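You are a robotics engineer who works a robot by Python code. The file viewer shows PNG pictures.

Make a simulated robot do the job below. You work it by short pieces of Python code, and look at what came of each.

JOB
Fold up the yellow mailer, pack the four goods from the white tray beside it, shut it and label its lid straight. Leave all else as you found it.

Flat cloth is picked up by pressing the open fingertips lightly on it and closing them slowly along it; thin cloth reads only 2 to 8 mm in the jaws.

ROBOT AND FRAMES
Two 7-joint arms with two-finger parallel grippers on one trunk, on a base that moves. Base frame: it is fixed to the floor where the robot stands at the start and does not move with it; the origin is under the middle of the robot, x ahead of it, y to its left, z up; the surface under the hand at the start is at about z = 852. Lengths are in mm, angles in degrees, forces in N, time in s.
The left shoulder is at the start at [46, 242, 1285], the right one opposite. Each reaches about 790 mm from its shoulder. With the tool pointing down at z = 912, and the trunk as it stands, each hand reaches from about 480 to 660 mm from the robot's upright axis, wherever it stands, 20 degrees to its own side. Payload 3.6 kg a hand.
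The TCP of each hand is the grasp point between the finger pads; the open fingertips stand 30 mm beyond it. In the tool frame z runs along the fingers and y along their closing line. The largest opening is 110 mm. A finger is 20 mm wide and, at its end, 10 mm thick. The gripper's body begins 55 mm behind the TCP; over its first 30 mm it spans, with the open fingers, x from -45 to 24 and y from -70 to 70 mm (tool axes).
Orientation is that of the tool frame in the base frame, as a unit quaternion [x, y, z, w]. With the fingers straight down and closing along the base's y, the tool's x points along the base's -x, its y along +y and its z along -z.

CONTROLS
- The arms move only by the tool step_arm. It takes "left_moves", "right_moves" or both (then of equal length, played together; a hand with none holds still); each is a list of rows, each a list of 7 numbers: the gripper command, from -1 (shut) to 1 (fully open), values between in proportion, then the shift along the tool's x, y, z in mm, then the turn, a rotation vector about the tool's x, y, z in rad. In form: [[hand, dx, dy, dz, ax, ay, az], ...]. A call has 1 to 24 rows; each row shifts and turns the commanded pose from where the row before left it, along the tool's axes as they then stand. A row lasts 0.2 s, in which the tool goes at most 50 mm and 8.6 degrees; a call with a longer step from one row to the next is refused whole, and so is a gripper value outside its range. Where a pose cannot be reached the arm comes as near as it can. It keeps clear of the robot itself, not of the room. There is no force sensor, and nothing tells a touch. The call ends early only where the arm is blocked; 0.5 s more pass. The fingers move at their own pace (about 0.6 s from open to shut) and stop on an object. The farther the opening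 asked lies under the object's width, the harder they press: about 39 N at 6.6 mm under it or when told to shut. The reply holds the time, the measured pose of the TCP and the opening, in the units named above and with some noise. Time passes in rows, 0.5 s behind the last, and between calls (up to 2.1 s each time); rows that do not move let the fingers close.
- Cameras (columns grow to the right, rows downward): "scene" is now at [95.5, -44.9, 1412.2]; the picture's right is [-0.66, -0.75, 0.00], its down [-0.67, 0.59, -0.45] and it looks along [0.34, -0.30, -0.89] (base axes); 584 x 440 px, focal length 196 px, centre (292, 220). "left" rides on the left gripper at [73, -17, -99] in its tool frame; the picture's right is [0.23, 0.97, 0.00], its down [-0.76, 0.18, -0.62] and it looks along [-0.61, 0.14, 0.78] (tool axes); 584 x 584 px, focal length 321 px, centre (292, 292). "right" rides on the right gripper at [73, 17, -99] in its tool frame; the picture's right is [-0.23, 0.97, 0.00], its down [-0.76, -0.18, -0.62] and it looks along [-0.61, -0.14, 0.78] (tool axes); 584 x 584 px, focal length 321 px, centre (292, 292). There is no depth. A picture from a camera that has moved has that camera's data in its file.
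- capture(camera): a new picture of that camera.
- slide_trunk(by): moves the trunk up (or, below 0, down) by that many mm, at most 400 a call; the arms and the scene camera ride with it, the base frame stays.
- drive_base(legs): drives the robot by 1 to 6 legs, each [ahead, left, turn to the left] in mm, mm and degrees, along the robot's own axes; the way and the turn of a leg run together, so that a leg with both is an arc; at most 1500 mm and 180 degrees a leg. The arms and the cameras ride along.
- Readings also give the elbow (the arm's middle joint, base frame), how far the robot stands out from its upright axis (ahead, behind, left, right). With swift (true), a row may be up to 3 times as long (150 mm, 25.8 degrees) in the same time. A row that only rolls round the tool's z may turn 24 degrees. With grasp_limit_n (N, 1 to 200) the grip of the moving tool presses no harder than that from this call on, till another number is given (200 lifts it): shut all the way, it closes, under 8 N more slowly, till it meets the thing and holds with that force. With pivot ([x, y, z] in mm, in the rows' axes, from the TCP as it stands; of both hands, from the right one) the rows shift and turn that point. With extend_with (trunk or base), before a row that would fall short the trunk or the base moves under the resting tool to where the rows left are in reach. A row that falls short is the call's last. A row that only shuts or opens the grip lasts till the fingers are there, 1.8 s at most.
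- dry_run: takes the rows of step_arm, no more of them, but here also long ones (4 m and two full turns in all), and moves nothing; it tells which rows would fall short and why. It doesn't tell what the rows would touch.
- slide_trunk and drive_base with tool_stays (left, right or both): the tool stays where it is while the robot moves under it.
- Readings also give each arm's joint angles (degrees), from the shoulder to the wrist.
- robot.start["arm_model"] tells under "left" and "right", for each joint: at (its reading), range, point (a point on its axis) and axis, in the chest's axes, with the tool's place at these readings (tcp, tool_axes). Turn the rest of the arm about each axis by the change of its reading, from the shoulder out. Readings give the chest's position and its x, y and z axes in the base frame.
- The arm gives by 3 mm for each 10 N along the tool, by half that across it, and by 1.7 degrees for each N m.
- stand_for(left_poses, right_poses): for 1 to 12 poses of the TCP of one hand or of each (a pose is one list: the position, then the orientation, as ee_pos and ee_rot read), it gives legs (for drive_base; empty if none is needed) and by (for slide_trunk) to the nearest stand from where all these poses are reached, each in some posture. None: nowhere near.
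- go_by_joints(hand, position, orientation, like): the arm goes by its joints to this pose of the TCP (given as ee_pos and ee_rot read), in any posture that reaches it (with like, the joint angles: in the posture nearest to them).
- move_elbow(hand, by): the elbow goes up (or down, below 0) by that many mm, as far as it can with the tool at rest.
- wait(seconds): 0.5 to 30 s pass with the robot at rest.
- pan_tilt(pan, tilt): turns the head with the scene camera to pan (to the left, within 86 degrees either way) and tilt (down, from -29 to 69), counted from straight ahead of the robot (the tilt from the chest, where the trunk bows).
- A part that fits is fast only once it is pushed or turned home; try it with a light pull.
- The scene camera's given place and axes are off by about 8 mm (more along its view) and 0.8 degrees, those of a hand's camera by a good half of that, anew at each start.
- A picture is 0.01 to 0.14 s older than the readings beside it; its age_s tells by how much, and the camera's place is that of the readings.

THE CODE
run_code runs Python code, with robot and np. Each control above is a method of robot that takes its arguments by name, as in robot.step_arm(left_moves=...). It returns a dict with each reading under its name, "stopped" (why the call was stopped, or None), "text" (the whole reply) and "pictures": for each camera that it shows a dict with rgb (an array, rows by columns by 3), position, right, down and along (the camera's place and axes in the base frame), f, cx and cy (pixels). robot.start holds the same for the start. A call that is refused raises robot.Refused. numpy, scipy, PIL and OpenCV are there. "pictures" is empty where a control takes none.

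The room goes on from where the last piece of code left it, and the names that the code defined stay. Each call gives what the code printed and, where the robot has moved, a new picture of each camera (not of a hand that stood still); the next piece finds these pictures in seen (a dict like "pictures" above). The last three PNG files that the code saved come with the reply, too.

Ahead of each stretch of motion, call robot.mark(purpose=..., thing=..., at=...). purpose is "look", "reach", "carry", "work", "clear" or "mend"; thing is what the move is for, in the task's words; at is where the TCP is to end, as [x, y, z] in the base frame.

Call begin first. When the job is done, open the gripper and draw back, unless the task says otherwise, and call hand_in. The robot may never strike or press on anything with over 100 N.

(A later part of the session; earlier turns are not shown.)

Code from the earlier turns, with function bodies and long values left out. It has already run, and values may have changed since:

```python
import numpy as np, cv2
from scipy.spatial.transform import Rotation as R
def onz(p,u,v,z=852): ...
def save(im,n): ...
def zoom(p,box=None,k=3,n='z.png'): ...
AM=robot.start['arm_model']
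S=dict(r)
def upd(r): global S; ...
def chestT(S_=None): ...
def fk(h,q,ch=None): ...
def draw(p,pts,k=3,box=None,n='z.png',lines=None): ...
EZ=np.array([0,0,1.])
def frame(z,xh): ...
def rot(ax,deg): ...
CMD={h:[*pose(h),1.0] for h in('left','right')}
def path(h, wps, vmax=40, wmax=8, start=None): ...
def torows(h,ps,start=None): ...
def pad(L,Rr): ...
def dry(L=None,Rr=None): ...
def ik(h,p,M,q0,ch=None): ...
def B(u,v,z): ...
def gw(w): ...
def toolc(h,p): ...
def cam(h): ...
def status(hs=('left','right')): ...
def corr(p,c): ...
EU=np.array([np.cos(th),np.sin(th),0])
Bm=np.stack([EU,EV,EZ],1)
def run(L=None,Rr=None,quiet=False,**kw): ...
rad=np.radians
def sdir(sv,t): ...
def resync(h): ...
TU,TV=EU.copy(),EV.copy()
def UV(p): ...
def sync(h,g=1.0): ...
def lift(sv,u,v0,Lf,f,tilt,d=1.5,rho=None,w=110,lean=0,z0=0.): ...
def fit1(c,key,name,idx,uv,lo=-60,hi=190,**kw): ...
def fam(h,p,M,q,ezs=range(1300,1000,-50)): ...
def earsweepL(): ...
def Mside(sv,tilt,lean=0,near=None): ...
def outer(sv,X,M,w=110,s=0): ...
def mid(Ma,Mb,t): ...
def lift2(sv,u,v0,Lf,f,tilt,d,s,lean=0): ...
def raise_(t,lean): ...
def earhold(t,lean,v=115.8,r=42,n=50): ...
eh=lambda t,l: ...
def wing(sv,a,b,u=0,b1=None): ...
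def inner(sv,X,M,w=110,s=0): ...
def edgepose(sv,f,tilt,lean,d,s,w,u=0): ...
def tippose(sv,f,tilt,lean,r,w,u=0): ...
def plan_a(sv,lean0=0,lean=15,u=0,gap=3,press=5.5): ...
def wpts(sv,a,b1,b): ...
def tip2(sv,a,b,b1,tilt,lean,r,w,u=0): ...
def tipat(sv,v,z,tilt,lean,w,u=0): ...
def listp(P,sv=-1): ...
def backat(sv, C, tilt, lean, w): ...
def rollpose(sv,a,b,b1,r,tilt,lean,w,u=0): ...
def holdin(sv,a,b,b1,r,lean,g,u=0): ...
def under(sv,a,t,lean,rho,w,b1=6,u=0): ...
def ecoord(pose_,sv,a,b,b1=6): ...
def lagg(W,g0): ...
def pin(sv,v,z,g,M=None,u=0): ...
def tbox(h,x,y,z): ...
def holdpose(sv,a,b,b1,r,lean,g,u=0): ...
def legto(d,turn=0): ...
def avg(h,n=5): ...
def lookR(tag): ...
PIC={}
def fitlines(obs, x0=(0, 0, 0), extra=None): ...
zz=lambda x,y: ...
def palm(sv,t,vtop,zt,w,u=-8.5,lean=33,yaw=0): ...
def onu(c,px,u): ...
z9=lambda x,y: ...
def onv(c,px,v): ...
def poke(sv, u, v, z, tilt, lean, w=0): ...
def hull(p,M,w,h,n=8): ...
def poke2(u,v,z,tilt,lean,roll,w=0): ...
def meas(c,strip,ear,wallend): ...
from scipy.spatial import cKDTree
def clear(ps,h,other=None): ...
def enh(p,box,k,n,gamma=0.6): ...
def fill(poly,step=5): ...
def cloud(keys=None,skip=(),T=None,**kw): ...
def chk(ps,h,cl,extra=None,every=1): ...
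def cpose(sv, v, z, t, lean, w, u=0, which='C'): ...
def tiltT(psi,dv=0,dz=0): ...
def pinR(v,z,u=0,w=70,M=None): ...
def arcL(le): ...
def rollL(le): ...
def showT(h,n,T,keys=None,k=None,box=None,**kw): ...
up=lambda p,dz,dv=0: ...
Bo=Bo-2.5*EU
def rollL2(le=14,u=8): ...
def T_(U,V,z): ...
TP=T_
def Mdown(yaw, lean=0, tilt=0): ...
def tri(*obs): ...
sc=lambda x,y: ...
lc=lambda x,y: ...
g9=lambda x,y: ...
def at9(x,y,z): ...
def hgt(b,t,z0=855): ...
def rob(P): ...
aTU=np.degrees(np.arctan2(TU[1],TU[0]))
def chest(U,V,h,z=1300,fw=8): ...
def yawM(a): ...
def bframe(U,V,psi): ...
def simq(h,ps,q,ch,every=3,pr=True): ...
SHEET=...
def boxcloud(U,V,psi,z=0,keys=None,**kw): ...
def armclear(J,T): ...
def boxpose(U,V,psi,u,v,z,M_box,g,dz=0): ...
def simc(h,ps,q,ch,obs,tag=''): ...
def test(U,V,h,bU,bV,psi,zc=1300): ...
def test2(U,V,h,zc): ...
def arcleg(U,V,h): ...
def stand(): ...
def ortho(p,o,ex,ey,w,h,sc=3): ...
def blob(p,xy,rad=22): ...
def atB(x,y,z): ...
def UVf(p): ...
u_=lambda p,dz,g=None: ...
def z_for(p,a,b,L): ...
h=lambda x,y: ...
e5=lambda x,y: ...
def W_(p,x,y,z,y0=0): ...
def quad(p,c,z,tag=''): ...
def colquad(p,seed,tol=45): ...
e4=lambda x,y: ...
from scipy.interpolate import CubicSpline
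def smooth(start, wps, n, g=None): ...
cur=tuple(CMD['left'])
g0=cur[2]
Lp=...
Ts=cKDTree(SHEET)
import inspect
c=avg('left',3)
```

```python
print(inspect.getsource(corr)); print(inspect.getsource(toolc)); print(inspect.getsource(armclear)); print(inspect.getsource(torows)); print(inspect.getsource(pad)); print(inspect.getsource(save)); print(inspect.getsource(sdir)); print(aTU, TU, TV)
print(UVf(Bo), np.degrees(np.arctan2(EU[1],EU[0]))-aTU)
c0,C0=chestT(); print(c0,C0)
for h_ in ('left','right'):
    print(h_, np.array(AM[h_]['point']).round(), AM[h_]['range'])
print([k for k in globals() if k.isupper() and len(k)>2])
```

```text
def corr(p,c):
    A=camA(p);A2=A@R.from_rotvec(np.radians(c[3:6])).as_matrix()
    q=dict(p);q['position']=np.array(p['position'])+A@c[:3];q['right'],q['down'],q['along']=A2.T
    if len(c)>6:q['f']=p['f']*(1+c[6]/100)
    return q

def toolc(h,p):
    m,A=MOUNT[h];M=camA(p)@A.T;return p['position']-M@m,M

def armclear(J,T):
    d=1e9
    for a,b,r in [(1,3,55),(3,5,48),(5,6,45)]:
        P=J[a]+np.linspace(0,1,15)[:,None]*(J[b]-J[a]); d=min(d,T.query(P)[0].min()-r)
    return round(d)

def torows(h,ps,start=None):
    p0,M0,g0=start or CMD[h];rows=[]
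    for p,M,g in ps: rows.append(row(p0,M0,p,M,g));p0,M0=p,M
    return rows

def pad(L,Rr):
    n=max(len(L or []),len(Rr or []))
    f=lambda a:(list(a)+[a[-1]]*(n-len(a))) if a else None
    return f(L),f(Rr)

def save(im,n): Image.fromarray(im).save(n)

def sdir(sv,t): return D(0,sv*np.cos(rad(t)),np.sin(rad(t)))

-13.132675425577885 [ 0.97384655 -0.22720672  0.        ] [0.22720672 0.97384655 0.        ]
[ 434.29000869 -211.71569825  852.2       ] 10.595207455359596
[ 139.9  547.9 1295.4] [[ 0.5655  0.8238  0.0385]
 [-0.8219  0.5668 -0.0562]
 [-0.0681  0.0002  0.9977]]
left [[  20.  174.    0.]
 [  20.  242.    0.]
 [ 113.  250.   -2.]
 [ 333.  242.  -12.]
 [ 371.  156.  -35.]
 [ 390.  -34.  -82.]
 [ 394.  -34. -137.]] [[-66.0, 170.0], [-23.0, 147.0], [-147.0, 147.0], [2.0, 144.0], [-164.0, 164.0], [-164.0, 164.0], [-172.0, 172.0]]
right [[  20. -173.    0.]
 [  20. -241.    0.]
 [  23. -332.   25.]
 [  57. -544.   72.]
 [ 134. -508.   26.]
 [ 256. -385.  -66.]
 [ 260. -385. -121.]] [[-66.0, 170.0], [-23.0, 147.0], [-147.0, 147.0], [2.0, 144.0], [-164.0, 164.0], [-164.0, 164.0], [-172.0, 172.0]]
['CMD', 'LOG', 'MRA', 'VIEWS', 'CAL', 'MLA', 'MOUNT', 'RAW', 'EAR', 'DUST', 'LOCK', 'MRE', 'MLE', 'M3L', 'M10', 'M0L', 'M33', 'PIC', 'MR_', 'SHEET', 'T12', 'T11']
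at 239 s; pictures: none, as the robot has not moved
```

```python
def lidf(th,Bk=85,f=None,M=None):
    f=f or B; M=Bm if M is None else M
    H=f(76.4+73.5*np.cos(rad(Bk)),0,1+73.5*np.sin(rad(Bk)))
    r=M@np.array([-np.cos(rad(th)),0,np.sin(rad(th))]); n=M@np.array([-np.sin(rad(th)),0,-np.cos(rad(th))])
    return H,r,n,M[:,1].copy(),M[:,0].copy()
def dustpose(sv,th,phi,w,x=32,a=100,pitch=0,Bk=85,f=None,M=None):
    # fingertips at x from the hinge of the dust flap; the hand level (pitch>0: pointing up)
    H,r,n,ev,eu=lidf(th,Bk,f,M); d=sv*ev*np.cos(rad(phi))+n*np.sin(rad(phi)); nn=np.cross(r,d)
    tip=H+a*r+sv*107.5*ev+(x+10)*d
    M0=frame(-d,r); M1=rot(nn,np.sign(nn@ev if abs(nn@ev)>1e-6 else 1)*(90-th-pitch))@M0
    return (tip-20*M1[:,2],M1,gw(w))
def earpose(sv,th,p,rho,w,s=50,b=22,dp=0,Bk=85,f=None,M=None,hv=118.3):
    # p: pitch of the front flap above level; rho: fold of the ear; fingertips at b from the crease; dp: hand's pitch against the flap
    H,r,n,ev,eu=lidf(th,Bk,f,M); C=H+154*r
    rf=-eu*np.cos(rad(p))+EZ*np.sin(rad(p)); nf=-eu*np.sin(rad(p))-EZ*np.cos(rad(p))
    d=sv*ev*np.cos(rad(rho))+nf*np.sin(rad(rho))
    c=C+sv*hv*ev+s*d+(b+10)*rf
    z=-rf*np.cos(rad(dp))-d*np.sin(rad(dp))
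    M1=frame(z,-d)
    return (c-20*z,M1,gw(w))
f2,M2=bframe(385,-110,-6)
WALL=np.array([TP(u,-604,z) for u in range(-600,850,15) for z in range(700,1500,15)])
TABLE=np.array([TP(u,v,852) for u in range(266,700,8) for v in range(-600,400,8)])
rng=np.random.default_rng(0)
def postures(h,p,ch,n=40):
    lo,hi=np.array(AM[h]['range']).T; out=[]
    for i in range(n):
        q=lo+(hi-lo)*rng.random(7)
        for k in range(3): q,e,J=ik(h,p[0],p[1],q,ch)
        if e<0.5: out.append((q,J))
    return out
kw=dict(f=f2,M=M2)
for sv,h_ in((1,'left'),(-1,'right')):
    keys=[dustpose(sv,95,45,60,**kw),dustpose(sv,95,95,0,**kw),dustpose(sv,45,95,0,**kw),earpose(sv,45,-10,0,40,**kw),earpose(sv,45,0,90,0,**kw),earpose(sv,0,15,90,0,Bk=90,**kw),earpose(sv,0,-17,90,0,Bk=90,dp=-10,**kw)]
    for k in keys: print(h_,UVf(k[0]).round(),'z',UVf(k[1][:,2]).round(2),'x',UVf(k[1][:,0]).round(2))
    for st in ((-230,-45,-6,1300),(-230,-45,-6,1150),(-300,-40,-6,1150)):
        ch=chest(*st); P=postures(h_,keys[0],ch,20)
        print(st,len(P))
        for q,J in P[:5]:
            ps=path(h_,keys[1:],start=keys[0])
            simc(h_,ps[::2],q,ch,{'sheet':SHEET,'wall':WALL,'table':TABLE},tag=str(q.round().astype(int)))
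```

```text
left [ 448.   35. 1028.] z [ 0.63 -0.77  0.03] x [0.03 0.06 1.  ]
left [ 425.  -12. 1030.] z [ 1.   -0.02  0.  ] x [-0.   -0.01  1.  ]
left [358.  -4. 968.] z [ 1.   -0.04 -0.  ] x [0.   0.06 1.  ]
left [ 326.   65. 1026.] z [ 0.98 -0.1   0.17] x [-0.1  -0.99  0.  ]
left [320.  16. 985.] z [ 0.99 -0.1   0.  ] x [-0. -0.  1.]
left [257.  22. 892.] z [ 0.96 -0.1  -0.26] x [ 0.26 -0.03  0.97]
left [285.  20. 867.] z [ 0.99 -0.1   0.12] x [-0.12  0.01  0.99]
(-230, -45, -6, 1300) 10
[  52  -15   65   45 -163   87 -130] 20 e 5.6 q [  -9  -23   -9   55 -164  -25 -135] [  51   -9   67   93 -101   81  -27] elb [-163  129  994] {'sheet': [69, 61], 'wall': [548, 300], 'table': [82, 13]}
[  60   26  -88   45   25   41 -150] 20 e 19.2 q [  -7  -23  -76   55 -101  -21 -172] [  54   28   11   93   34   27 -111] elb [-170   74 1010] {'sheet': [69, 61], 'wall': [569, 300], 'table': [82, 13]}
[  48  -13   51   45 -150   81 -124] 20 e 5.6 q [  -9  -23   -9   55 -164  -25 -135] [  45   -9   53   93 -101   76  -27] elb [-163  129  994] {'sheet': [69, 61], 'wall': [548, 300], 'table': [82, 13]}
[  42   -5   25   45 -123   69 -114] 20 e 5.6 q [  -9  -23   -9   55 -164  -25 -135] [  37   -9   29   93 -100   62  -27] elb [-163  129  994] {'sheet': [69, 61], 'wall': [548, 300], 'table': [82, 13]}
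[  43   17  -32   45  -52   43 -116] 20 e 0.1 q [  -4   -7  -32   55 -105  -38 -155] [ 38  16 -22  93 -52  28 -47] elb [-136  187  990] {'sheet': [69, 61], 'wall': [548, 300], 'table': [82, 13]}
(-230, -45, -6, 1150) 9
[ 100  -19  138   71  125  103 -155] 20 e 342.8 q [  86  -23  142   69  121   20 -172] [ 161  -23  147  119  164  112 -157] elb [ 101   56 1104] {'sheet': [61, 61], 'wall': [604, 300], 'table': [-6, 13]}
[  86   38 -107   71   58   28 -157] 20 e 0.1 q [  -1  -22  -71   78  -53  -65 -172] [  64   38   -5  118   63    4 -109] elb [-153  198  838] {'sheet': [69, 61], 'wall': [548, 300], 'table': [82, 13]}
[  69   38  -77   71 -161  -17   67] 20 e 54.0 q [ -11  -23  -67   78 -164   -2 -132] [  62   37   11  114 -164   34   55] elb [-201   71  862] {'sheet': [69, 61], 'wall': [584, 300], 'table': [52, 13]}
[  42    0    9   71 -129   66  -78] 20 e 54.0 q [ -11  -23   -3   78 -164    9 -132] [  38   -4   11  114 -137   59  -43] elb [-201   71  862] {'sheet': [69, 61], 'wall': [584, 300], 'table': [52, 13]}
[  69   38  -78   71 -160  -17   67] 20 e 54.0 q [ -11  -23  -67   78 -164   -2 -132] [  62   37   11  114 -164   34   55] elb [-201   71  862] {'sheet': [69, 61], 'wall': [584, 300], 'table': [52, 13]}
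(-300, -40, -6, 1150) 13
[  91   -5  145   35  124   77 -139] 20 e 166.5 q [   6  -23   -3   49  131   10 -172] [115 -11 147 104 164  76  -4] elb [-200   80  864] {'sheet': [69, 61], 'wall': [591, 300], 'table': [50, 13]}
[  88   18 -127   35 -104  -47   67] 20 e 0.2 q [  67   13 -136   49  -95  -98  -98] [ 100   30 -107  104   15  -27   42] elb [  28  281 1026] {'sheet': [69, 61], 'wall': [548, 300], 'table': [82, 13]}
[ 63  13 -31  35 134 -46 108] 20 e 0.2 q [  59   13 -141   49  124  -28   27] [104  28 -38 104 153  99 124] elb [  40  269 1048] {'sheet': [69, 61], 'wall': [548, 300], 'table': [82, 13]}
[ 65  16 -42  35 -56  42 -98] 20 e 0.2 q [  54   14 -115   49  -58  -90 -116] [ 87  33 -45 104   7  24 -47] elb [ -3 296 980] {'sheet': [69, 61], 'wall': [548, 300], 'table': [82, 13]}
[  62   -3   26   35 -134   67 -101] 20 e 47.1 q [   4  -23    3   49 -164    5 -132] [  56   -8   26  100 -139   60  -43] elb [-201   72  867] {'sheet': [69, 61], 'wall': [574, 300], 'table': [57, 13]}
right [ 417. -265. 1028.] z [0.78 0.63 0.03] x [ 0.02 -0.06  1.  ]
right [ 404. -215. 1030.] z [ 0.98 -0.19  0.  ] x [0.   0.01 1.  ]
right [ 337. -208.  968.] z [ 0.99 -0.17 -0.  ] x [-0.01 -0.06  1.  ]
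right [ 291. -269. 1026.] z [ 0.98 -0.1   0.17] x [ 0.1   0.99 -0.  ]
right [ 295. -219.  985.] z [ 0.99 -0.1   0.  ] x [0. 0. 1.]
right [ 233. -213.  892.] z [ 0.96 -0.1  -0.26] x [ 0.26 -0.03  0.97]
right [ 260. -216.  867.] z [ 0.99 -0.1   0.12] x [-0.12  0.01  0.99]
(-230, -45, -6, 1300) 13
[ 74 -13 125  45  22 -95  82] 20 e 92.8 q [  50  -23  127   29   26 -122  -19] [ 86 -20 147  76  69 -67  78] elb [  -8 -203 1094] {'sheet': [374, 300], 'wall': [198, 171], 'table': [13, 13]}
[ 46  20 -43  45 164 -40  80] 20 e 0.1 q [ -9 -23 -41  55  -8 -25  46] [ 41  20   3  93 160  23 164] elb [-200 -201 1001] {'sheet': [389, 300], 'wall': [149, 171], 'table': [91, 13]}
[  39    5   -1   45  -94   56 -110] 20 e 5.3 q [  -9  -23   -9   55 -164  -25 -134] [ 34   2   6  93 -97  45 -27] elb [-201 -229  994] {'sheet': [389, 300], 'wall': [198, 171], 'table': [91, 13]}
[ 50 -14  57  45  73 -84 102] 20 e 0.1 q [ -9 -23 -10  55  -8 -77  47] [ 46 -10  57  93  73  23 164] elb [-200 -201 1001] {'sheet': [389, 300], 'wall': [198, 171], 'table': [91, 13]}
[  77   19 -138   45  -76  -61   45] 20 e 0.1 q [  47   13 -134   55  -66 -114  -88] [  79   25 -110   93    5  -55   26] elb [ -20 -379 1084] {'sheet': [389, 300], 'wall': [125, 171], 'table': [91, 13]}
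(-230, -45, -6, 1150) 11
[  52  -20   43   71 -164   91 -101] 20 e 53.8 q [ -11  -23   -2   78 -164    9 -132] [  47  -23   39  114 -161   81  -43] elb [-226 -165  862] {'sheet': [417, 300], 'wall': [198, 171], 'table': [65, 13]}
[ 53  32 -48  71 -59  23 -74] 20 e 0.1 q [  53   23 -119   78  -60 -106 -112] [ 88  37 -62 118   9   3 -43] elb [ -24 -452  978] {'sheet': [389, 300], 'wall': [65, 171], 'table': [91, 13]}
[ 61  36 -63  71 163 -18  95] 20 e 0.0 q [ 43  21 -96  78 106  -2  -8] [ 69  42 -65 118 158  97  92] elb [ -53 -451  948] {'sheet': [389, 300], 'wall': [50, 171], 'table': [91, 13]}
[  72   39  -83   71 -149  -18   59] 20 e 53.8 q [ -11  -23  -68   78 -164   -2 -132] [  62   38   11  114 -151   34   44] elb [-226 -165  862] {'sheet': [417, 300], 'wall': [68, 171], 'table': [65, 13]}
[  65   38  -71   71   -5   17 -109] 20 e 0.1 q [  17   11  -70   78  -40  -81 -150] [ 61  40 -47 118  -3   2 -80] elb [-138 -404  873] {'sheet': [389, 300], 'wall': [62, 171], 'table': [91, 13]}
(-300, -40, -6, 1150) 12
[ 66  -9  49  35  65 -74 113] 20 e 36.0 q [  5 -23 -17  49 -34 -69 117] [ 61   3  47 104  60  -9 172] elb [-226 -168  868] {'sheet': [412, 300], 'wall': [198, 171], 'table': [92, 13]}
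[ 62  11 -22  35 -81  48 -94] 20 e 47.9 q [   4  -23  -25   49 -164    5 -132] [ 56  12  20 100 -87  33 -21] elb [-226 -169  867] {'sheet': [409, 300], 'wall': [184, 171], 'table': [69, 13]}
[  92   14 -147   35  -82  -54   66] 20 e 0.1 q [  74    5 -147   49  -71 -101  -86] [ 107   26 -120  104   29  -40   44] elb [ -26 -406 1055] {'sheet': [389, 300], 'wall': [122, 171], 'table': [91, 13]}
[ 62  -3  26  35  83 -66 116] 20 e 58.0 q [  5 -23 -19  49 -35 -59 122] [ 56   4  23 104  75  -9 172] elb [-226 -168  868] {'sheet': [408, 300], 'wall': [198, 171], 'table': [92, 13]}
[  75   21  -81   35 -164  -37   83] 20 e 47.9 q [   4  -23  -77   49 -164  -19 -132] [  72   25   20  100 -164   27   70] elb [-226 -169  867] {'sheet': [409, 300], 'wall': [133, 171], 'table': [69, 13]}
at 239 s; pictures: none, as the robot has not moved
```

```python
def moved(h,st,p=None):
    # pose of the hand after the robot has driven to st=(U,V,heading)
    x0,y0,hd=S['robot x, y, heading']; Q=yawM(st[2]+aTU-hd); o=TP(st[0],st[1],0)
    p=p or CMD[h]
    return (Q@(p[0]-np.array([x0,y0,0]))+o,Q@p[1],p[2])
def chmoved(st,dz=0):
    x0,y0,hd=S['robot x, y, heading']; Q=yawM(st[2]+aTU-hd); o=TP(st[0],st[1],0); c,C=chestT()
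    return (Q@(c-np.array([x0,y0,0]))+o+dz*EZ,Q@C)
def flappose(th,fold,w,b=42,v=20,Bk=85,f=None,M=None):
    H,r,n,ev,eu=lidf(th,Bk,f,M); C=H+154*r; d=r*np.cos(rad(fold))+n*np.sin(rad(fold))
    return (C+(b+30)*d+v*ev,frame(-d,ev),gw(w))
cl0=cloud(); BOX0=np.concatenate(list(cl0.values()))
cl2=boxcloud(385,-110,-6); BOX2=np.concatenate(list(cl2.values()))
Q2=M2@Bm.T
for st in ((0,30,-20),(0,20,-10),(-20,0,-5),(-40,30,-15),(-60,20,-10)):
    ch=chmoved(st); r0=moved('right',st); l0=moved('left',st)
    print('STAND',st,'R',UVf(r0[0]).round(),'L',UVf(l0[0]).round())
    Mr=Mside(-1,1,22); pr=B(14,-116.3,45)
    Rp=path('right',[(pr-75*Mr[:,2],Mr,gw(40)),(pr,Mr,gw(40))],start=r0)
    q=simc('right',Rp,S['right_joint angles'],ch,{'wall':WALL,'lid':np.concatenate([cl0[k] for k in('lid','dR','ff','kR')])},'R reach')
    Rs=path('right',[(f2(14,-116.3,45),Q2@Mr,gw(10))],start=Rp[-1])
    q=simc('right',Rs,q,ch,{'wall':WALL},'R slide')
    Ml=frame(-EZ,M2[:,1])
    Lq=path('left',[(f2(-15,15,140),Ml,None),(f2(0,15,34),Ml,None)],start=l0)
    lidc=np.concatenate([cl2[k] for k in('lid','dL','dR','ff','kL','kR')])
    RH=hull(Rs[-1][0],Rs[-1][1],12,'right')
    q=simc('left',Lq,S['left_joint angles'],ch,{'lid':lidc,'sheet':SHEET,'R':RH},'L place')
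    a=flappose(95,0,50,**kw)
    Lf=path('left',[(f2(0,15,140),Ml,gw(80)),(f2(10,20,330),Ml,gw(60)),u_(a,45),a]+[flappose(95,t,0,**kw) for t in range(8,90,8)],start=Lq[-1])
    q=simc('left',Lf,q,ch,{'sheet':SHEET,'R':RH},'L flap')
```

```text
STAND (0, 30, -20) R [ 225. -343.  946.] L [ 404.  -66. 1195.]
R reach 8 e 0.0 q [  85   28 -126   75 -157   40   15] [  96   59 -119  128 -110   67   64] elb [ 177 -427 1235] {'wall': [33, 199], 'lid': [82, 20]}
R slide 4 e 0.0 q [  85   27 -122   83 -150   42   33] [  87   29 -121  102 -122   60   68] elb [ 182 -422 1236] {'wall': [119, 236]}
L place 9 e 0.0 q [  58   13  -84   86 -156  103  139] [  89   19  -74  104 -139  132  147] elb [ 375  191 1117] {'lid': [46, 27], 'sheet': [36, 225], 'R': [34, 30]}
L flap 24 e 97.6 q [  62  -22 -130   71 -164  107  116] [ 114   17  -74  115 -134  134  172] elb [ 327   18 1374] {'sheet': [36, 227], 'R': [-9, 31]}
STAND (0, 20, -10) R [ 287. -308.  946.] L [ 415.   -5. 1195.]
R reach 6 e 0.0 q [  87   42 -126   88 -155   39   30] [  98   61 -123  127 -122   65   61] elb [ 204 -460 1250] {'wall': [33, 199], 'lid': [82, 20]}
R slide 4 e 0.1 q [  83   39 -123   95 -158   44   46] [  87   43 -121  111 -134   66   74] elb [ 216 -444 1231] {'wall': [89, 236]}
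L place 9 e 0.0 q [  60    2  -87   76 -155  101  138] [  90   18  -75  102 -139  132  141] elb [ 337  187 1122] {'lid': [46, 27], 'sheet': [69, 205], 'R': [34, 30]}
L flap 24 e 97.9 q [  64  -23 -127   56 -164  106  108] [ 114    6  -76  110 -133  131  172] elb [ 321   60 1373] {'sheet': [70, 227], 'R': [3, 31]}
STAND (-20, 0, -5) R [ 294. -302.  946.] L [ 396.   12. 1195.]
R reach 6 e 0.0 q [  87   45 -126   90 -155   40   34] [  98   62 -123  128 -125   66   62] elb [ 214 -472 1251] {'wall': [24, 199], 'lid': [82, 20]}
R slide 4 e 0.1 q [  83   40 -123   97 -159   46   50] [  87   45 -121  112 -137   68   77] elb [ 230 -450 1231] {'wall': [78, 236]}
L place 9 e 0.0 q [  61   -1  -87   70 -152   99  131] [  90   17  -75  101 -139  132  137] elb [ 302  177 1128] {'lid': [46, 27], 'sheet': [103, 204], 'R': [34, 30]}
L flap 24 e 97.2 q [  65  -23 -126   43 -164  104   97] [ 114    5  -77  108 -131  129  172] elb [ 296   68 1372] {'sheet': [104, 227], 'R': [3, 31]}
STAND (-40, 30, -15) R [ 217. -322.  946.] L [ 371.  -31. 1195.]
R reach 8 e 0.1 q [  84   30 -126   69 -156   41   10] [  96   60 -118  128 -105   67   64] elb [ 170 -416 1232] {'wall': [37, 199], 'lid': [82, 20]}
R slide 4 e 0.1 q [  86   28 -123   78 -145   41   30] [  87   30 -121   98 -117   57   68] elb [ 176 -412 1242] {'wall': [129, 236]}
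L place 9 e 0.0 q [  61    5  -83   71 -153  100  135] [  90   18  -75  101 -139  132  138] elb [ 319  182 1128] {'lid': [46, 27], 'sheet': [88, 225], 'R': [34, 30]}
L flap 24 e 93.6 q [  65  -20 -130   47 -164  104  102] [ 112   12  -76  108 -133  130  172] elb [ 297   55 1367] {'sheet': [89, 227], 'R': [-5, 31]}
STAND (-60, 20, -10) R [ 227. -308.  946.] L [ 355.   -5. 1195.]
R reach 8 e 0.0 q [  84   34 -126   70 -156   40   14] [  96   61 -119  128 -106   67   64] elb [ 175 -424 1235] {'wall': [34, 199], 'lid': [82, 20]}
R slide 4 e 0.1 q [  86   32 -123   79 -146   41   33] [  87   34 -122   98 -118   58   70] elb [ 183 -416 1243] {'wall': [123, 236]}
L place 9 e 0.0 q [  63   -1  -84   62 -150   97  128] [  90   18  -75  100 -139  131  136] elb [ 281  168 1136] {'lid': [46, 27], 'sheet': [124, 219], 'R': [34, 30]}
L flap 24 e 270.4 q [  66  -23 -100    2 -150   53   76] [ 103    4  -78   78 -119  129  129] elb [ 265   54 1250] {'sheet': [126, 227], 'R': [42, 31]}
at 239 s; pictures: none, as the robot has not moved
```

```python
def flappose(th,fold,w,b=42,v=20,g=0,cs=1,Bk=85,f=None,M=None):
    # fingertips at b from the crease and v; g: the hand comes from the left by that angle
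    H,r,n,ev,eu=lidf(th,Bk,f,M); C=H+154*r; d=r*np.cos(rad(fold))+n*np.sin(rad(fold))
    z=-d*np.cos(rad(g))-ev*np.sin(rad(g))
    return (C+b*d+v*ev-30*z,frame(z,cs*(ev*np.cos(rad(g))-d*np.sin(rad(g)))),gw(w))
body2=np.concatenate([cl2[k] for k in cl2 if k not in('ff','kL','kR')])
for st in ((0,30,-20),(-20,20,-10)):
    ch=chmoved(st); l0=moved('left',st)
    Lq=path('left',[(f2(-15,15,140),Ml,None),(f2(0,15,34),Ml,None)],start=l0)
    q0=simc('left',Lq,S['left_joint angles'],ch,{'sheet':SHEET},'L place')
    for g_,v_ in((20,60),(30,70),(40,80),(50,80),(60,60)):
        for mx in (105,130):
            a=flappose(95,0,50,v=v_,g=g_,**kw)
            Lf=path('left',[(f2(0,15,140),Ml,gw(80)),(f2(10,60,330),Ml,gw(60)),a]+[flappose(95,t,0,v=v_,g=g_,**kw) for t in np.linspace(0,mx,12)[1:]],start=Lq[-1])
            simc('left',Lf,q0,ch,{'sheet':SHEET,'R':RH,'box':body2},f'g{g_} v{v_} {mx}')
```

```text
L place 9 e 0.0 q [  58   13  -84   86 -156  103  139] [  89   19  -74  104 -139  132  147] elb [ 375  191 1117] {'sheet': [36, 225]}
g20 v60 105 33 e 175.3 q [  62  -23 -137   90 -164   91  125] [ 121   38  -60  132 -132  134  172] elb [ 319   19 1393] {'sheet': [36, 141], 'R': [21, 31], 'box': [49, 23]}
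g20 v60 130 33 e 225.6 q [  62  -23 -143   90 -164   91  125] [ 121   38  -60  132 -132  134  172] elb [ 323   20 1388] {'sheet': [36, 133], 'R': [19, 31], 'box': [49, 0]}
g30 v70 105 34 e 186.8 q [  62   14 -127   90 -164   68  126] [ 123   47  -51  136 -128  134  172] elb [ 406  223 1425] {'sheet': [36, 112], 'R': [42, 31], 'box': [49, 23]}
g30 v70 130 34 e 235.1 q [  62  -23 -143   90 -164   68  126] [ 123   47  -51  136 -128  134  172] elb [ 317   22 1403] {'sheet': [36, 84], 'R': [38, 31], 'box': [49, 2]}
g40 v80 105 36 e 65.0 q [ -16  -23  -83   90 -164   34    2] [  92   58    1  139 -121  134  155] elb [ 26 212 997] {'sheet': [36, 90], 'R': [42, 31], 'box': [49, 23]}
g40 v80 130 36 e 76.5 q [ -16  -23  -83   90 -164   28  -70] [ 92  54   1 139 -72 134 145] elb [ 58 205 989] {'sheet': [36, 39], 'R': [42, 31], 'box': [40, 21]}
g50 v80 105 37 e 0.2 q [  -5   14  -83   90 -164    6   75] [  92   45  -16  137 -118  134  145] elb [ 157  378 1015] {'sheet': [34, 63], 'R': [42, 31], 'box': [49, 23]}
g50 v80 130 37 e 0.1 q [  -5   14  -83   90 -164  -31   72] [  92   45  -15  137 -118  134  145] elb [ 198  380 1025] {'sheet': [23, 10], 'R': [42, 31], 'box': [49, 20]}
g60 v60 105 38 e 0.0 q [   8   14  -83   90 -155    1   87] [  92   41  -27  130 -115  134  145] elb [ 227  403 1048] {'sheet': [17, 35], 'R': [42, 31], 'box': [49, 23]}
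g60 v60 130 38 e 0.0 q [   8   14  -83   90 -157  -27   84] [  92   41  -27  130 -115  134  145] elb [ 241  389 1045] {'sheet': [8, 11], 'R': [42, 31], 'box': [49, 12]}
L place 9 e 0.0 q [  61    2  -86   72 -153  100  134] [  90   18  -75  101 -139  132  139] elb [ 319  182 1126] {'sheet': [87, 210]}
g20 v60 105 33 e 173.3 q [  65  -15 -130   75 -164   80  114] [ 119   28  -64  123 -131  131  172] elb [ 316   99 1403] {'sheet': [88, 141], 'R': [42, 31], 'box': [49, 23]}
g20 v60 130 33 e 229.9 q [  65  -23 -139   75 -164   80  114] [ 119   28  -64  123 -131  131  172] elb [ 298   65 1390] {'sheet': [88, 133], 'R': [27, 31], 'box': [49, 0]}
g30 v70 105 34 e 177.5 q [  63    3 -123   77 -164   54  115] [ 115   37  -56  126 -128  131  172] elb [ 358  306 1383] {'sheet': [88, 112], 'R': [42, 31], 'box': [49, 23]}
g30 v70 130 34 e 237.8 q [  63  -23 -141   77 -164   54  115] [ 121   37  -56  126 -128  131  172] elb [ 294   66 1403] {'sheet': [88, 84], 'R': [42, 31], 'box': [49, 2]}
g40 v80 105 36 e 46.6 q [  -6  -15  -85   77 -164   31   10] [  94   46   -8  129 -123  131  142] elb [ 33 224 983] {'sheet': [75, 90], 'R': [42, 31], 'box': [49, 23]}
g40 v80 130 36 e 48.6 q [  -4   -6  -85   77 -164  -43   31] [  94   41  -11  129 -111  131  135] elb [ 189  359 1030] {'sheet': [46, 39], 'R': [42, 31], 'box': [40, 21]}
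g50 v80 105 37 e 0.0 q [  14    3  -85   77 -164    3   95] [  94   34  -39  125 -119  131  135] elb [ 158  380 1027] {'sheet': [55, 63], 'R': [42, 31], 'box': [49, 23]}
g50 v80 130 37 e 0.0 q [  14    3  -85   77 -164  -32   92] [  94   34  -39  125 -119  131  135] elb [ 168  357 1020] {'sheet': [28, 10], 'R': [42, 31], 'box': [49, 20]}
g60 v60 105 38 e 0.2 q [  22    3  -85   77 -152  -13   54] [  94   42  -34  118 -101  131  135] elb [ 248  409 1099] {'sheet': [35, 35], 'R': [42, 31], 'box': [49, 23]}
g60 v60 130 38 e 0.2 q [  22    3  -85   77 -152  -41   53] [  94   43  -34  118 -102  131  135] elb [ 270  385 1103] {'sheet': [10, 11], 'R': [42, 31], 'box': [49, 12]}
at 239 s; pictures: none, as the robot has not moved
```

```python
for st in ((0,30,-20),(-20,20,-10),(-40,20,-10)):
    ch=chmoved(st); l0=moved('left',st)
    Lq=path('left',[(f2(-15,15,140),Ml,None),(f2(0,15,34),Ml,None)],start=l0)
    q0=simc('left',Lq,S['left_joint angles'],ch,{'sheet':SHEET},'L place')
    for g_,v_ in((0,40),(15,60),(30,80),(40,80)):
        for mx in (105,125):
            a=flappose(95,0,50,v=v_,g=g_,cs=-1,**kw)
            Lf=path('left',[(f2(0,15,140),Ml,gw(80)),(f2(-30,30,260),frame(-EZ,M2[:,0]),gw(60)),(f2(40,60,350),a[1],gw(60)),u_(a,45),a]+[flappose(95,t,0,v=v_,g=g_,cs=-1,**kw) for t in np.linspace(0,mx,12)[1:]],start=Lq[-1])
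            q=simc('left',Lf,q0,ch,{'sheet':SHEET,'R':RH,'box':body2},f'g{g_} v{v_} {mx}'); print('    ',q.round())
```

```text
L place 9 e 0.0 q [  58   13  -84   86 -156  103  139] [  89   19  -74  104 -139  132  147] elb [ 375  191 1117] {'sheet': [36, 225]}
g0 v40 105 53 e 84.6 q [  62  -23 -144   75 -164   99  -55] [ 124   23  -81  123 -105  121  145] elb [ 321   21 1394] {'sheet': [36, 226], 'R': [42, 11], 'box': [49, 23]}
     [ 120.  -23. -144.  114. -164.  121.   35.]
g0 v40 125 53 e 149.6 q [  62  -23 -147   75 -164   99  -55] [ 124   23  -81  123 -105  125  145] elb [ 328   20 1377] {'sheet': [36, 226], 'R': [38, 11], 'box': [49, 0]}
     [ 116.  -23. -147.  108. -164.  125.   35.]
g15 v60 105 53 e 104.5 q [  62  -23 -147   88 -164   75  -48] [ 140   35  -81  134 -104  116  145] elb [ 310   26 1424] {'sheet': [36, 198], 'R': [42, 31], 'box': [49, 23]}
     [ 126.  -23. -147.  123. -164.  110.   43.]
g15 v60 125 53 e 167.2 q [  62  -23 -147   88 -164   75  -48] [ 140   35  -81  134 -104  117  145] elb [ 317   23 1407] {'sheet': [36, 164], 'R': [42, 31], 'box': [49, 1]}
     [ 122.  -23. -147.  118. -164.  117.   35.]
g30 v80 105 53 e 144.9 q [  62  -23 -147   90 -164   67  -46] [149  51 -78 144 -99 116 145] elb [ 293   32 1453] {'sheet': [36, 133], 'R': [42, 31], 'box': [49, 23]}
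     [ 133.  -23. -147.  131. -164.  102.   46.]
g30 v80 125 53 e 190.0 q [  62  -23 -147   90 -164   65  -46] [149  50 -78 144 -99 116 145] elb [ 304   28 1435] {'sheet': [36, 85], 'R': [42, 31], 'box': [49, 18]}
     [ 129.  -23. -147.  126. -164.  108.   36.]
g40 v80 105 53 e 61.2 q [ -16  -23  -88   90 -164   28 -172] [ 95  59   1 139 -94 116 145] elb [ 37 237 993] {'sheet': [36, 99], 'R': [42, 31], 'box': [49, 23]}
     [ -16.   -5.   -7.  125. -122.   28. -172.]
g40 v80 125 53 e 63.8 q [ -17  -23  -88   90 -164  -37 -172] [ 95  56   2 139 -94 116 145] elb [ 201  377 1024] {'sheet': [36, 49], 'R': [42, 31], 'box': [49, 23]}
     [   5.   34.  -44.  109. -115.  -37. -135.]
L place 9 e 0.0 q [  61    2  -86   72 -153  100  134] [  90   18  -75  101 -139  132  139] elb [ 319  182 1126] {'sheet': [87, 210]}
g0 v40 105 53 e 102.7 q [  65  -23 -143   54 -164   93  -70] [ 125   11  -83  115 -104  114  135] elb [ 299   64 1388] {'sheet': [88, 226], 'R': [42, 11], 'box': [49, 23]}
     [ 123.  -23. -143.  113. -164.  104.   39.]
g0 v40 125 53 e 169.8 q [  65  -23 -146   54 -164   93  -70] [ 125   11  -83  115 -104  114  135] elb [ 304   64 1372] {'sheet': [88, 226], 'R': [30, 11], 'box': [49, 0]}
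     [ 120.  -23. -146.  108. -164.  108.   40.]
g15 v60 105 53 e 117.4 q [  65  -23 -147   70 -164   62  -61] [ 141   24  -83  125 -102  113  135] elb [ 283   70 1430] {'sheet': [88, 198], 'R': [42, 31], 'box': [49, 23]}
     [ 127.  -23. -147.  116. -164.   94.   42.]
g15 v60 125 53 e 179.8 q [  65  -23 -147   70 -164   62  -61] [ 141   24  -83  125 -102  113  135] elb [ 292   69 1411] {'sheet': [88, 164], 'R': [42, 31], 'box': [49, 1]}
     [ 123.  -23. -147.  111. -164.  101.   35.]
g30 v80 105 53 e 117.3 q [ -11  -23  -97   77 -164   17 -158] [ 96  52  -5 131 -98 113 135] elb [ 13 210 987] {'sheet': [76, 133], 'R': [42, 31], 'box': [49, 23]}
     [  -9.   -7.  -18.  117. -133.   17. -158.]
g30 v80 125 53 e 90.3 q [ -11  -23 -112   77 -164  -38 -159] [103  52  -7 130 -98 113 135] elb [ 139  328 1001] {'sheet': [87, 85], 'R': [42, 31], 'box': [27, 18]}
     [  12.   21.  -48.   98. -119.  -38. -131.]
g40 v80 105 53 e 52.3 q [  -5   -8  -89   77 -164   21 -154] [ 95  45 -10 129 -94 113 135] elb [ 56 269 982] {'sheet': [88, 99], 'R': [42, 31], 'box': [49, 23]}
     [  -3.    5.  -20.  116. -126.   21. -154.]
g40 v80 125 53 e 44.8 q [  -6  -15  -89   77 -164  -37 -172] [ 95  46  -8 128 -94 113 135] elb [ 183  367 1030] {'sheet': [57, 49], 'R': [42, 31], 'box': [49, 23]}
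     [  21.   31.  -57.  100. -115.  -37. -127.]
L place 9 e 0.0 q [  62    1  -85   67 -152   99  131] [  90   18  -75  100 -139  131  137] elb [ 300  176 1131] {'sheet': [105, 214]}
g0 v40 105 53 e 98.4 q [  65  -23 -146   44 -164   92  -77] [ 125   10  -83  113 -104  116  132] elb [ 281   65 1383] {'sheet': [107, 226], 'R': [41, 11], 'box': [49, 23]}
     [ 123.  -23. -146.  110. -164.  101.   40.]
g0 v40 125 53 e 162.0 q [  65  -23 -147   44 -164   92  -77] [ 124   10  -83  113 -104  116  132] elb [ 284   67 1380] {'sheet': [107, 226], 'R': [38, 11], 'box': [49, 0]}
     [ 117.  -23. -147.  100. -164.  107.   35.]
g15 v60 105 53 e 113.4 q [  65  -23 -147   63 -164   61  -67] [ 138   25  -83  122 -102  112  132] elb [ 265   70 1425] {'sheet': [107, 198], 'R': [42, 31], 'box': [49, 23]}
     [ 126.  -23. -147.  113. -164.   94.   40.]
g15 v60 125 53 e 176.6 q [  65  -23 -147   63 -164   61  -67] [ 138   25  -83  122 -102  112  132] elb [ 273   69 1407] {'sheet': [107, 164], 'R': [42, 31], 'box': [49, 1]}
     [ 122.  -23. -147.  108. -164.  101.   33.]
g30 v80 105 53 e 119.2 q [  -7  -23 -104   72 -164   19 -159] [ 97  49  -6 127 -98 112 132] elb [ 11 204 986] {'sheet': [79, 133], 'R': [42, 31], 'box': [49, 23]}
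     [  -6.   -7.  -16.  114. -132.   19. -159.]
g30 v80 125 53 e 88.3 q [  -7  -23 -108   72 -164  -39 -161] [ 99  52  -5 127 -98 112 132] elb [ 137  326 1006] {'sheet': [88, 85], 'R': [42, 31], 'box': [27, 18]}
     [  16.   21.  -49.   95. -117.  -39. -130.]
g40 v80 105 53 e 32.6 q [   1   -2  -90   72 -164   15 -140] [ 95  44 -13 125 -94 112 132] elb [ 71 293 985] {'sheet': [106, 99], 'R': [42, 31], 'box': [49, 23]}
     [   3.   11.  -24.  113. -132.   15. -140.]
g40 v80 125 53 e 32.4 q [   0   -4  -90   72 -164  -36 -149] [ 95  44 -13 125 -94 112 132] elb [ 174  361 1033] {'sheet': [59, 49], 'R': [42, 31], 'box': [49, 23]}
     [  23.   30.  -57.   96. -117.  -36. -123.]
at 239 s; pictures: none, as the robot has not moved
```

```python
def ik2(h,p,M,q0,ch=None,k=0.25):
    q=np.array(q0,float);lo,hi=np.array(AM[h]['range']).T; mid=(lo+hi)/2; hw=(hi-lo)/2
    q,e,pts=ik(h,p,M,q,ch)
    for it in range(3):
        pp,MM,pts,axs=fk(h,q,ch); J=np.vstack([np.cross(axs,pp-pts).T,200*axs.T])
        N=np.linalg.svd(J)[2][-1]; x=(q-mid)/hw; gr=-(x**7)
        s=np.clip(40*k*(gr@N),-2.5,2.5); q,e,pts=ik(h,p,M,np.clip(q+s*N,lo,hi),ch)
    return q,e,pts
def simd(h,ps,q,ch,obs,tag=''):
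    Ts={k:cKDTree(v) for k,v in obs.items()}; Q=[];E=[];C={k:[1e9,1e9] for k in Ts}
    for i,p in enumerate(ps):
        q,e,J=ik2(h,p[0],p[1],q,ch); Q.append(q);E.append(e)
        if Ts: H=hull(p[0],p[1],(p[2]+1)*55,h,12)
        for k,T in Ts.items():
            C[k][0]=min(C[k][0],armclear(J,T)); C[k][1]=min(C[k][1],round(T.query(H,distance_upper_bound=300)[0].min().clip(0,300)))
    Q=np.array(Q); print(tag,len(ps),'e',round(max(E),1),'q',Q.min(0).round().astype(int),Q.max(0).round().astype(int),'dq',np.abs(np.diff(Q,axis=0)).max().round(),'end',q.round().astype(int),'elb',np.round(UV(J[3])).astype(int),C)
    return q
for st in ((-100,0,-10),(-130,0,-15),(-150,-20,-20),(-130,-30,-8)):
    ch=chmoved(st); l0=moved('left',st); r0=moved('right',st); print('STAND',st,'R',UVf(r0[0]).round(),'L',UVf(l0[0]).round())
    Rp=path('right',[(pr-75*Mr[:,2],Mr,gw(40)),(pr,Mr,gw(40)),(f2(14,-116.3,45),Q2@Mr,gw(10))],start=r0)
    q=simd('right',Rp,S['right_joint angles'],ch,{'wall':WALL},'R')
    Lq=path('left',[(f2(-15,15,140),Ml,None),(f2(0,15,34),Ml,None)],start=l0)
    q0=simd('left',Lq,S['left_joint angles'],ch,{'sheet':SHEET},'L place')
    for g_,v_ in((0,40),(20,60),(35,80)):
        mx=110
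        a=flappose(95,40,70,v=v_,g=g_,cs=1,**kw)
        Lf=path('left',[(f2(0,15,140),Ml,gw(80)),(a[0]-60*a[1][:,2],a[1],a[2]),a]+[flappose(95,t,0,v=v_,g=g_,cs=1,**kw) for t in np.linspace(40,mx,10)[1:]],start=Lq[-1])
        q=simd('left',Lf,q0,ch,{'sheet':SHEET,'R':RH,'box':body2},f'g{g_} v{v_} {mx}')
```

```text
STAND (-100, 0, -10) R [ 187. -328.  946.] L [ 315.  -25. 1195.]
R 13 e 0.2 q [  77   27 -123   57 -157   49    2] [  90   61 -104  128 -109   69   63] dq 18.0 end [  80   27 -112   88 -143   61   59] elb [ 152 -414 1216] {'wall': [15, 199]}
L place 9 e 0.2 q [  72   -1  -98   54 -135   85  128] [  92   19  -78   99 -128  128  137] dq 8.0 end [  72   -1  -98   54 -128   85  128] elb [ 261  146 1175] {'sheet': [167, 225]}
g0 v40 110 19 e 161.8 q [  76  -23 -147   60 -164   88  130] [ 111   15  -98  103 -123  118  172] dq 12.0 end [ 103  -23 -147   71 -164  118  172] elb [ 236   45 1316] {'sheet': [171, 203], 'R': [-28, 31], 'box': [49, 23]}
g20 v60 110 20 e 183.7 q [  76    2 -131   60 -164   61  130] [ 115   36  -87  113 -123   94  172] dq 19.0 end [ 115    5 -131  103 -164   76  172] elb [ 278  182 1390] {'sheet': [171, 139], 'R': [42, 31], 'box': [49, 23]}
g35 v80 110 21 e 39.4 q [   8   -1  -98   60 -164   -6   39] [  88   49  -12  117 -113   94  144] dq 30.0 end [  15   20  -33  101 -113   -6   39] elb [  78  305 1006] {'sheet': [114, 95], 'R': [42, 31], 'box': [49, 23]}
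STAND (-130, 0, -15) R [ 127. -352.  946.] L [ 281.  -61. 1195.]
R 14 e 0.2 q [  73    1 -122   12 -157   51  -32] [ 90  60 -96 128 -95  69  63] dq 33.0 end [  81   16 -113   72 -132   57   49] elb [ 118 -381 1214] {'wall': [9, 198]}
L place 9 e 0.2 q [  72    5  -96   52 -135   84  126] [  92   20  -78   99 -127  128  137] dq 8.0 end [  72    5  -96   52 -127   84  126] elb [ 252  141 1176] {'sheet': [177, 225]}
g0 v40 110 19 e 147.4 q [  77  -23 -147   59 -164   87  128] [ 111   21  -97  103 -123  117  172] dq 13.0 end [ 103  -23 -147   72 -164  117  172] elb [ 208   15 1317] {'sheet': [181, 203], 'R': [-41, 31], 'box': [49, 23]}
g20 v60 110 20 e 183.4 q [  77    7 -131   59 -164   57  128] [ 114   42  -87  112 -123   94  172] dq 21.0 end [ 114   18 -131  104 -164   66  172] elb [ 273  217 1382] {'sheet': [181, 139], 'R': [42, 31], 'box': [49, 23]}
g35 v80 110 21 e 26.2 q [   9    3  -97   59 -164   -8   43] [  88   54   -8  115 -112   94  144] dq 31.0 end [  15   24  -30  100 -112   -8   43] elb [  80  308 1014] {'sheet': [114, 95], 'R': [42, 31], 'box': [49, 23]}
STAND (-150, -20, -20) R [  75. -393.  946.] L [ 254. -116. 1195.]
R 16 e 45.4 q [  70  -22 -123    2 -158   55  -38] [  89   59 -101  129  -81   71   65] dq 30.0 end [  70  -22 -106    2 -106   61   -2] elb [  91 -216 1175] {'wall': [-15, 162]}
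L place 9 e 0.2 q [  72   15  -94   60 -135   84  127] [  92   24  -77  100 -128  128  137] dq 7.0 end [  72   15  -94   60 -128   84  127] elb [ 258  144 1177] {'sheet': [174, 225]}
g0 v40 110 19 e 157.6 q [  76  -15 -147   66 -164   87  129] [ 113   31  -95  107 -124  117  172] dq 16.0 end [ 105  -15 -147   78 -164  117  172] elb [ 218    0 1330] {'sheet': [177, 203], 'R': [-42, 31], 'box': [49, 23]}
g20 v60 110 20 e 186.2 q [  76   18 -128   66 -164   45  129] [ 112   52  -86  115 -124   94  172] dq 22.0 end [ 112   41 -128  108 -164   45  172] elb [ 264  285 1354] {'sheet': [177, 139], 'R': [42, 31], 'box': [49, 23]}
g35 v80 110 21 e 4.0 q [   7   12  -96   66 -164  -11   49] [  87   64   -3  117 -113   94  145] dq 44.0 end [  12   31  -25  101 -113  -11   51] elb [  81  309 1026] {'sheet': [114, 95], 'R': [42, 31], 'box': [49, 23]}
STAND (-130, -30, -8) R [ 168. -348.  946.] L [ 286.  -40. 1195.]
R 13 e 0.1 q [  76   21 -122   49 -157   50    0] [  90   60 -103  127 -107   69   63] dq 19.0 end [  81   22 -113   81 -139   61   59] elb [ 149 -412 1216] {'wall': [-9, 199]}
L place 9 e 0.2 q [  73   -2  -98   46 -135   84  119] [  92   19  -78   98 -125  127  136] dq 9.0 end [  73   -2  -98   46 -125   84  119] elb [ 225  123 1177] {'sheet': [201, 225]}
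g0 v40 110 19 e 155.7 q [  77  -23 -147   53 -164   86  122] [ 110   17  -98  101 -121  112  172] dq 17.0 end [ 102  -23 -147   68 -164  112  172] elb [ 204   26 1311] {'sheet': [203, 203], 'R': [-42, 31], 'box': [49, 23]}
g20 v60 110 20 e 179.9 q [  77    1 -122   53 -164   41  122] [ 106   37  -87  109 -121   93  172] dq 22.0 end [ 106   28 -122  101 -164   41  172] elb [ 243  284 1340] {'sheet': [194, 139], 'R': [42, 31], 'box': [49, 23]}
g35 v80 110 21 e 0.2 q [  17    1  -99   53 -164  -10   63] [  89   48  -23  111 -117   93  139] dq 31.0 end [  22   25  -39   95 -126  -10   63] elb [  74  301 1027] {'sheet': [114, 95], 'R': [42, 31], 'box': [49, 23]}
at 239 s; pictures: none, as the robot has not moved
```

```python
st=(-100,35,-12)
ch=chmoved(st); l0=moved('left',st); r0=moved('right',st); print('STAND',st,'R',UVf(r0[0]).round(),'L',UVf(l0[0]).round())
Rp=path('right',[(pr-75*Mr[:,2],Mr,gw(40)),(pr,Mr,gw(40)),(f2(14,-116.3,45),Q2@Mr,gw(10))],start=r0)
q=simd('right',Rp,S['right_joint angles'],ch,{'wall':WALL},'R')
Lq=path('left',[(f2(-15,15,140),Ml,None),(f2(0,15,34),Ml,None)],start=l0)
q0=simd('left',Lq,S['left_joint angles'],ch,{'sheet':SHEET},'L place')
for g_,v_ in((30,80),(40,80),(48,80)):
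    K=[flappose(95,t,0,v=v_,g=g_,cs=1,**kw) for t in np.linspace(110,25,12)]
    P=postures('left',K[0],ch,25)
    for q,J in P[:6]:
        if abs(q[4])<164: simd('left',K,q,ch,{'sheet':SHEET},f'g{g_} {q.round().astype(int)}')
c=cam('scene')
print([UVf(onz(c,x,y,0)).round()[:2] for x,y in((583,439),(583,380),(400,439))])
print({k:(np.round(UVf(v['position'])),np.round(UVf(v['along']),2)) for k,v in PIC.items() if isinstance(v,dict) and 'along' in v and v['rgb'].shape[0]==440})
c=avg('right',2); zoom(c,None,1.2,'a.png')
zoom(robot.start['pictures']['scene'],None,1.5,'b.png')
```

```text
STAND (-100, 35, -12) R [ 175. -303.  946.] L [ 314.   -4. 1195.]
R 13 e 0.2 q [  76   25 -123   49 -156   48   -9] [  90   61 -102  127 -103   68   62] dq 20.0 end [  80   29 -112   86 -140   58   54] elb [ 133 -395 1217] {'wall': [45, 199]}
L place 9 e 0.2 q [  72   -5  -98   46 -135   85  127] [  92   18  -78   98 -127  128  138] dq 9.0 end [  72   -5  -98   46 -127   85  127] elb [ 256  144 1175] {'sheet': [166, 225]}
g30 [   9    5  -24  100   51    1 -142] 12 e 0.2 q [   5  -17  -24   89   29 -140 -139] [ 51   5  -4 117  75   1 -14] dq 21.0 end [  51  -11   -4   89   75 -140  -14] elb [ 216  150 1107] {'sheet': [131, 101]}
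g30 [  7   2 -21 100  97  -4 171] 12 e 203.6 q [   8    3 -117  100  102   -3  134] [ 98  43 -22 118 164  68 172] dq 43.0 end [  85   42 -103  117  164   67  172] elb [ 279  384 1298] {'sheet': [130, 101]}
g30 [  86   20 -136  100  -15 -101   74] 12 e 0.2 q [  84   22 -133   89  -19  -98  -20] [ 113   35 -113  117  114  -37   70] dq 23.0 end [ 110   29 -113   89  114  -47  -20] elb [ 289  327 1362] {'sheet': [116, 101]}
g30 [  8   4 -23 100 124  -1 144] 12 e 203.6 q [   8    4 -117  100  126   -1  131] [ 98  43 -23 118 164  68 172] dq 46.0 end [  85   42 -103  117  164   67  172] elb [ 279  384 1298] {'sheet': [130, 101]}
g30 [   9    5  -24  100 -159   -1   68] 12 e 53.9 q [   5  -23 -107   89 -164   -1   33] [  97   38    3  113 -110   64  172] dq 136.0 end [  95   32  -90   89 -110   64  132] elb [ 294  337 1297] {'sheet': [131, 101]}
g30 [  8   3 -22 100 -72   2 -21] 12 e 0.0 q [   8    3  -49   89  -72 -102  -22] [ 65  27 -22 117  92   2  -8] dq 30.0 end [  65   20  -44   89   92 -102   -8] elb [ 276  290 1167] {'sheet': [128, 101]}
g40 [ 46  37 -78  99 -69 -41  40] 12 e 0.1 q [  46   35 -101   90  -69  -47  -29] [ 98  43 -76 115 114 -37  40] dq 19.0 end [ 97  35 -98  90 114 -47 -29] elb [ 288  358 1306] {'sheet': [89, 88]}
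g40 [  17   19  -34   99   37    3 -115] 12 e 0.1 q [  13    3  -34   90   36 -116 -114] [ 51  19 -15 115  88   3 -18] dq 16.0 end [  51    7  -18   90   88 -116  -18] elb [ 238  235 1104] {'sheet': [97, 88]}
g40 [  18   21  -36   99   58    5 -135] 12 e 0.2 q [  10   -3  -36   90   46 -119 -133] [ 51  20 -11 115  86   4 -18] dq 23.0 end [  51    4  -15   90   86 -119  -18] elb [ 234  224 1101] {'sheet': [96, 88]}
g40 [  85   28 -133   99   97   83 -158] 12 e 0.2 q [  82   22 -146   90   96  -23 -159] [ 127   35 -125  115  160   79  -67] dq 18.0 end [ 122   24 -136   90  159  -23  -67] elb [ 277  312 1411] {'sheet': [91, 88]}
g40 [  17   20  -35   99 -133   -4   58] 12 e 21.0 q [  10   -2  -57   90 -164   -4   46] [  70   34  -12  114 -125   78  122] dq 44.0 end [  70   30  -57   90 -125   78  116] elb [ 277  337 1194] {'sheet': [97, 88]}
g40 [ 15  16 -30  99 136  -4 147] 12 e 201.5 q [  15   16 -108   99  137   -3  146] [ 89  46 -30 117 164  58 172] dq 25.0 end [ 76  45 -94 116 164  58 172] elb [ 268  403 1267] {'sheet': [98, 88]}
g48 [ 22  25 -38  97 158  -8 136] 12 e 203.9 q [  22   25 -101   97  151   -8  141] [ 82  48 -37 115 164  50 172] dq 24.0 end [ 69  46 -87 115 164  50 172] elb [ 259  415 1244] {'sheet': [72, 59]}
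g48 [  30   33  -52   97   55   13 -123] 12 e 0.1 q [  18   13  -51   88   54  -98 -122] [ 52  32 -20 111  95  13 -26] dq 19.0 end [ 52  16 -25  88  95 -98 -26] elb [ 244  281 1111] {'sheet': [70, 59]}
g48 [  94   22 -147   97  -36  -87   84] 12 e 0.2 q [  93   24 -143   88  -40  -83   62] [ 119   38 -127  111   -2   23   81] dq 11.0 end [ 119   27 -138   88   -5   23   72] elb [ 280  324 1398] {'sheet': [72, 59]}
g48 [ 21  24 -36  97 -39   9 -37] 12 e 0.2 q [  21   24 -109   88  -39  -40  -45] [100  46 -36 111 124   9  -7] dq 26.0 end [ 95  38 -99  88 124 -40 -45] elb [ 285  369 1297] {'sheet': [72, 59]}
g48 [ 22  26 -38  97 164  -8 131] 12 e 203.9 q [  22   25 -101   97  155   -8  136] [ 82  48 -38 115 164  50 172] dq 24.0 end [ 69  46 -87 115 164  50 172] elb [ 259  415 1244] {'sheet': [72, 59]}
g48 [  84   32 -129   97   90   70 -148] 12 e 0.1 q [  81   32 -135   88   89  -26 -148] [ 117   40 -120  111  156   66  -72] dq 13.0 end [ 112   32 -125   88  156  -26  -72] elb [ 284  346 1366] {'sheet': [69, 59]}
[array([ -91., -893.]), array([  119., -1146.]), array([-25.,  12.])]
{'trayS': (array([  -4.,   59., 1735.]), array([ 0.62,  0.32, -0.71]))}
at 239 s; pictures: a.png, b.png
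```

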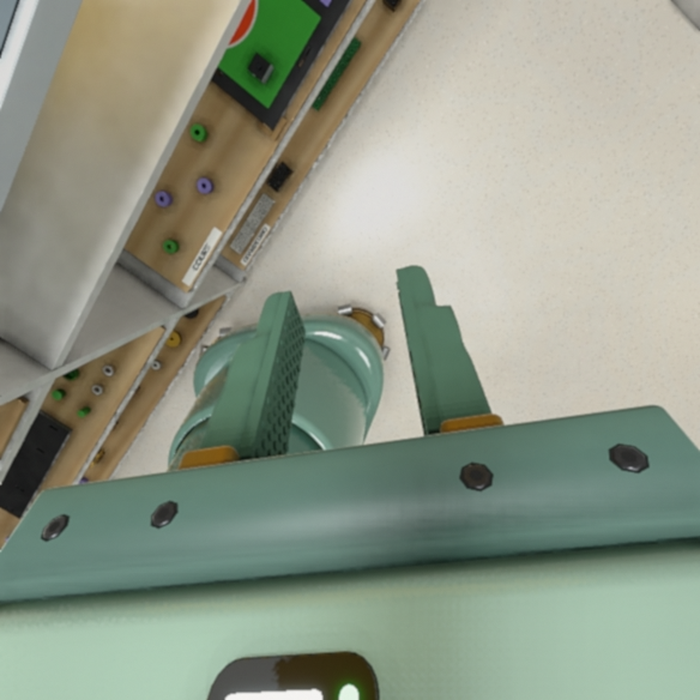

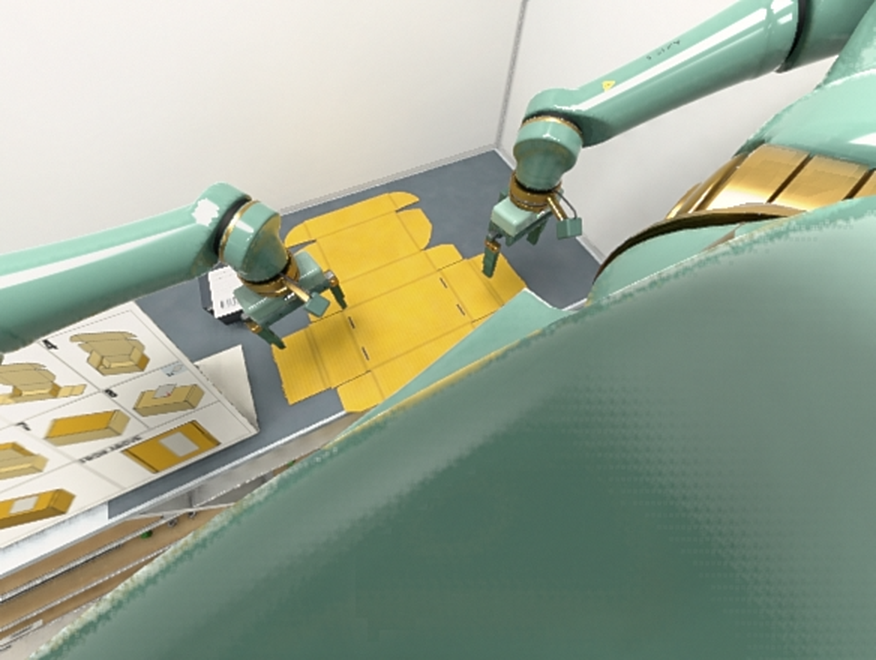

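```python
robot.mark(purpose="look",thing="the floor on the way back to the mailer",at=[float(x) for x in CMD['left'][0]])
upd(robot.pan_tilt(pan=-86,tilt=40))
c=avg('scene',3)
L_=[[TP(u,v,0) for u,v in((-100,582),(-600,582),(-600,-350),(-100,-350))],[TP(u,-604,0) for u in(200,-200,-600,-1000)]]
L_=[[a+(b-a)*t for a,b in zip(l[:-1],l[1:]) for t in np.linspace(0,1,10)] for l in L_]
draw(c,[],k=2,n='a.png',lines=L_)
```

```text
at 241 s; pictures: scene, a.png
```

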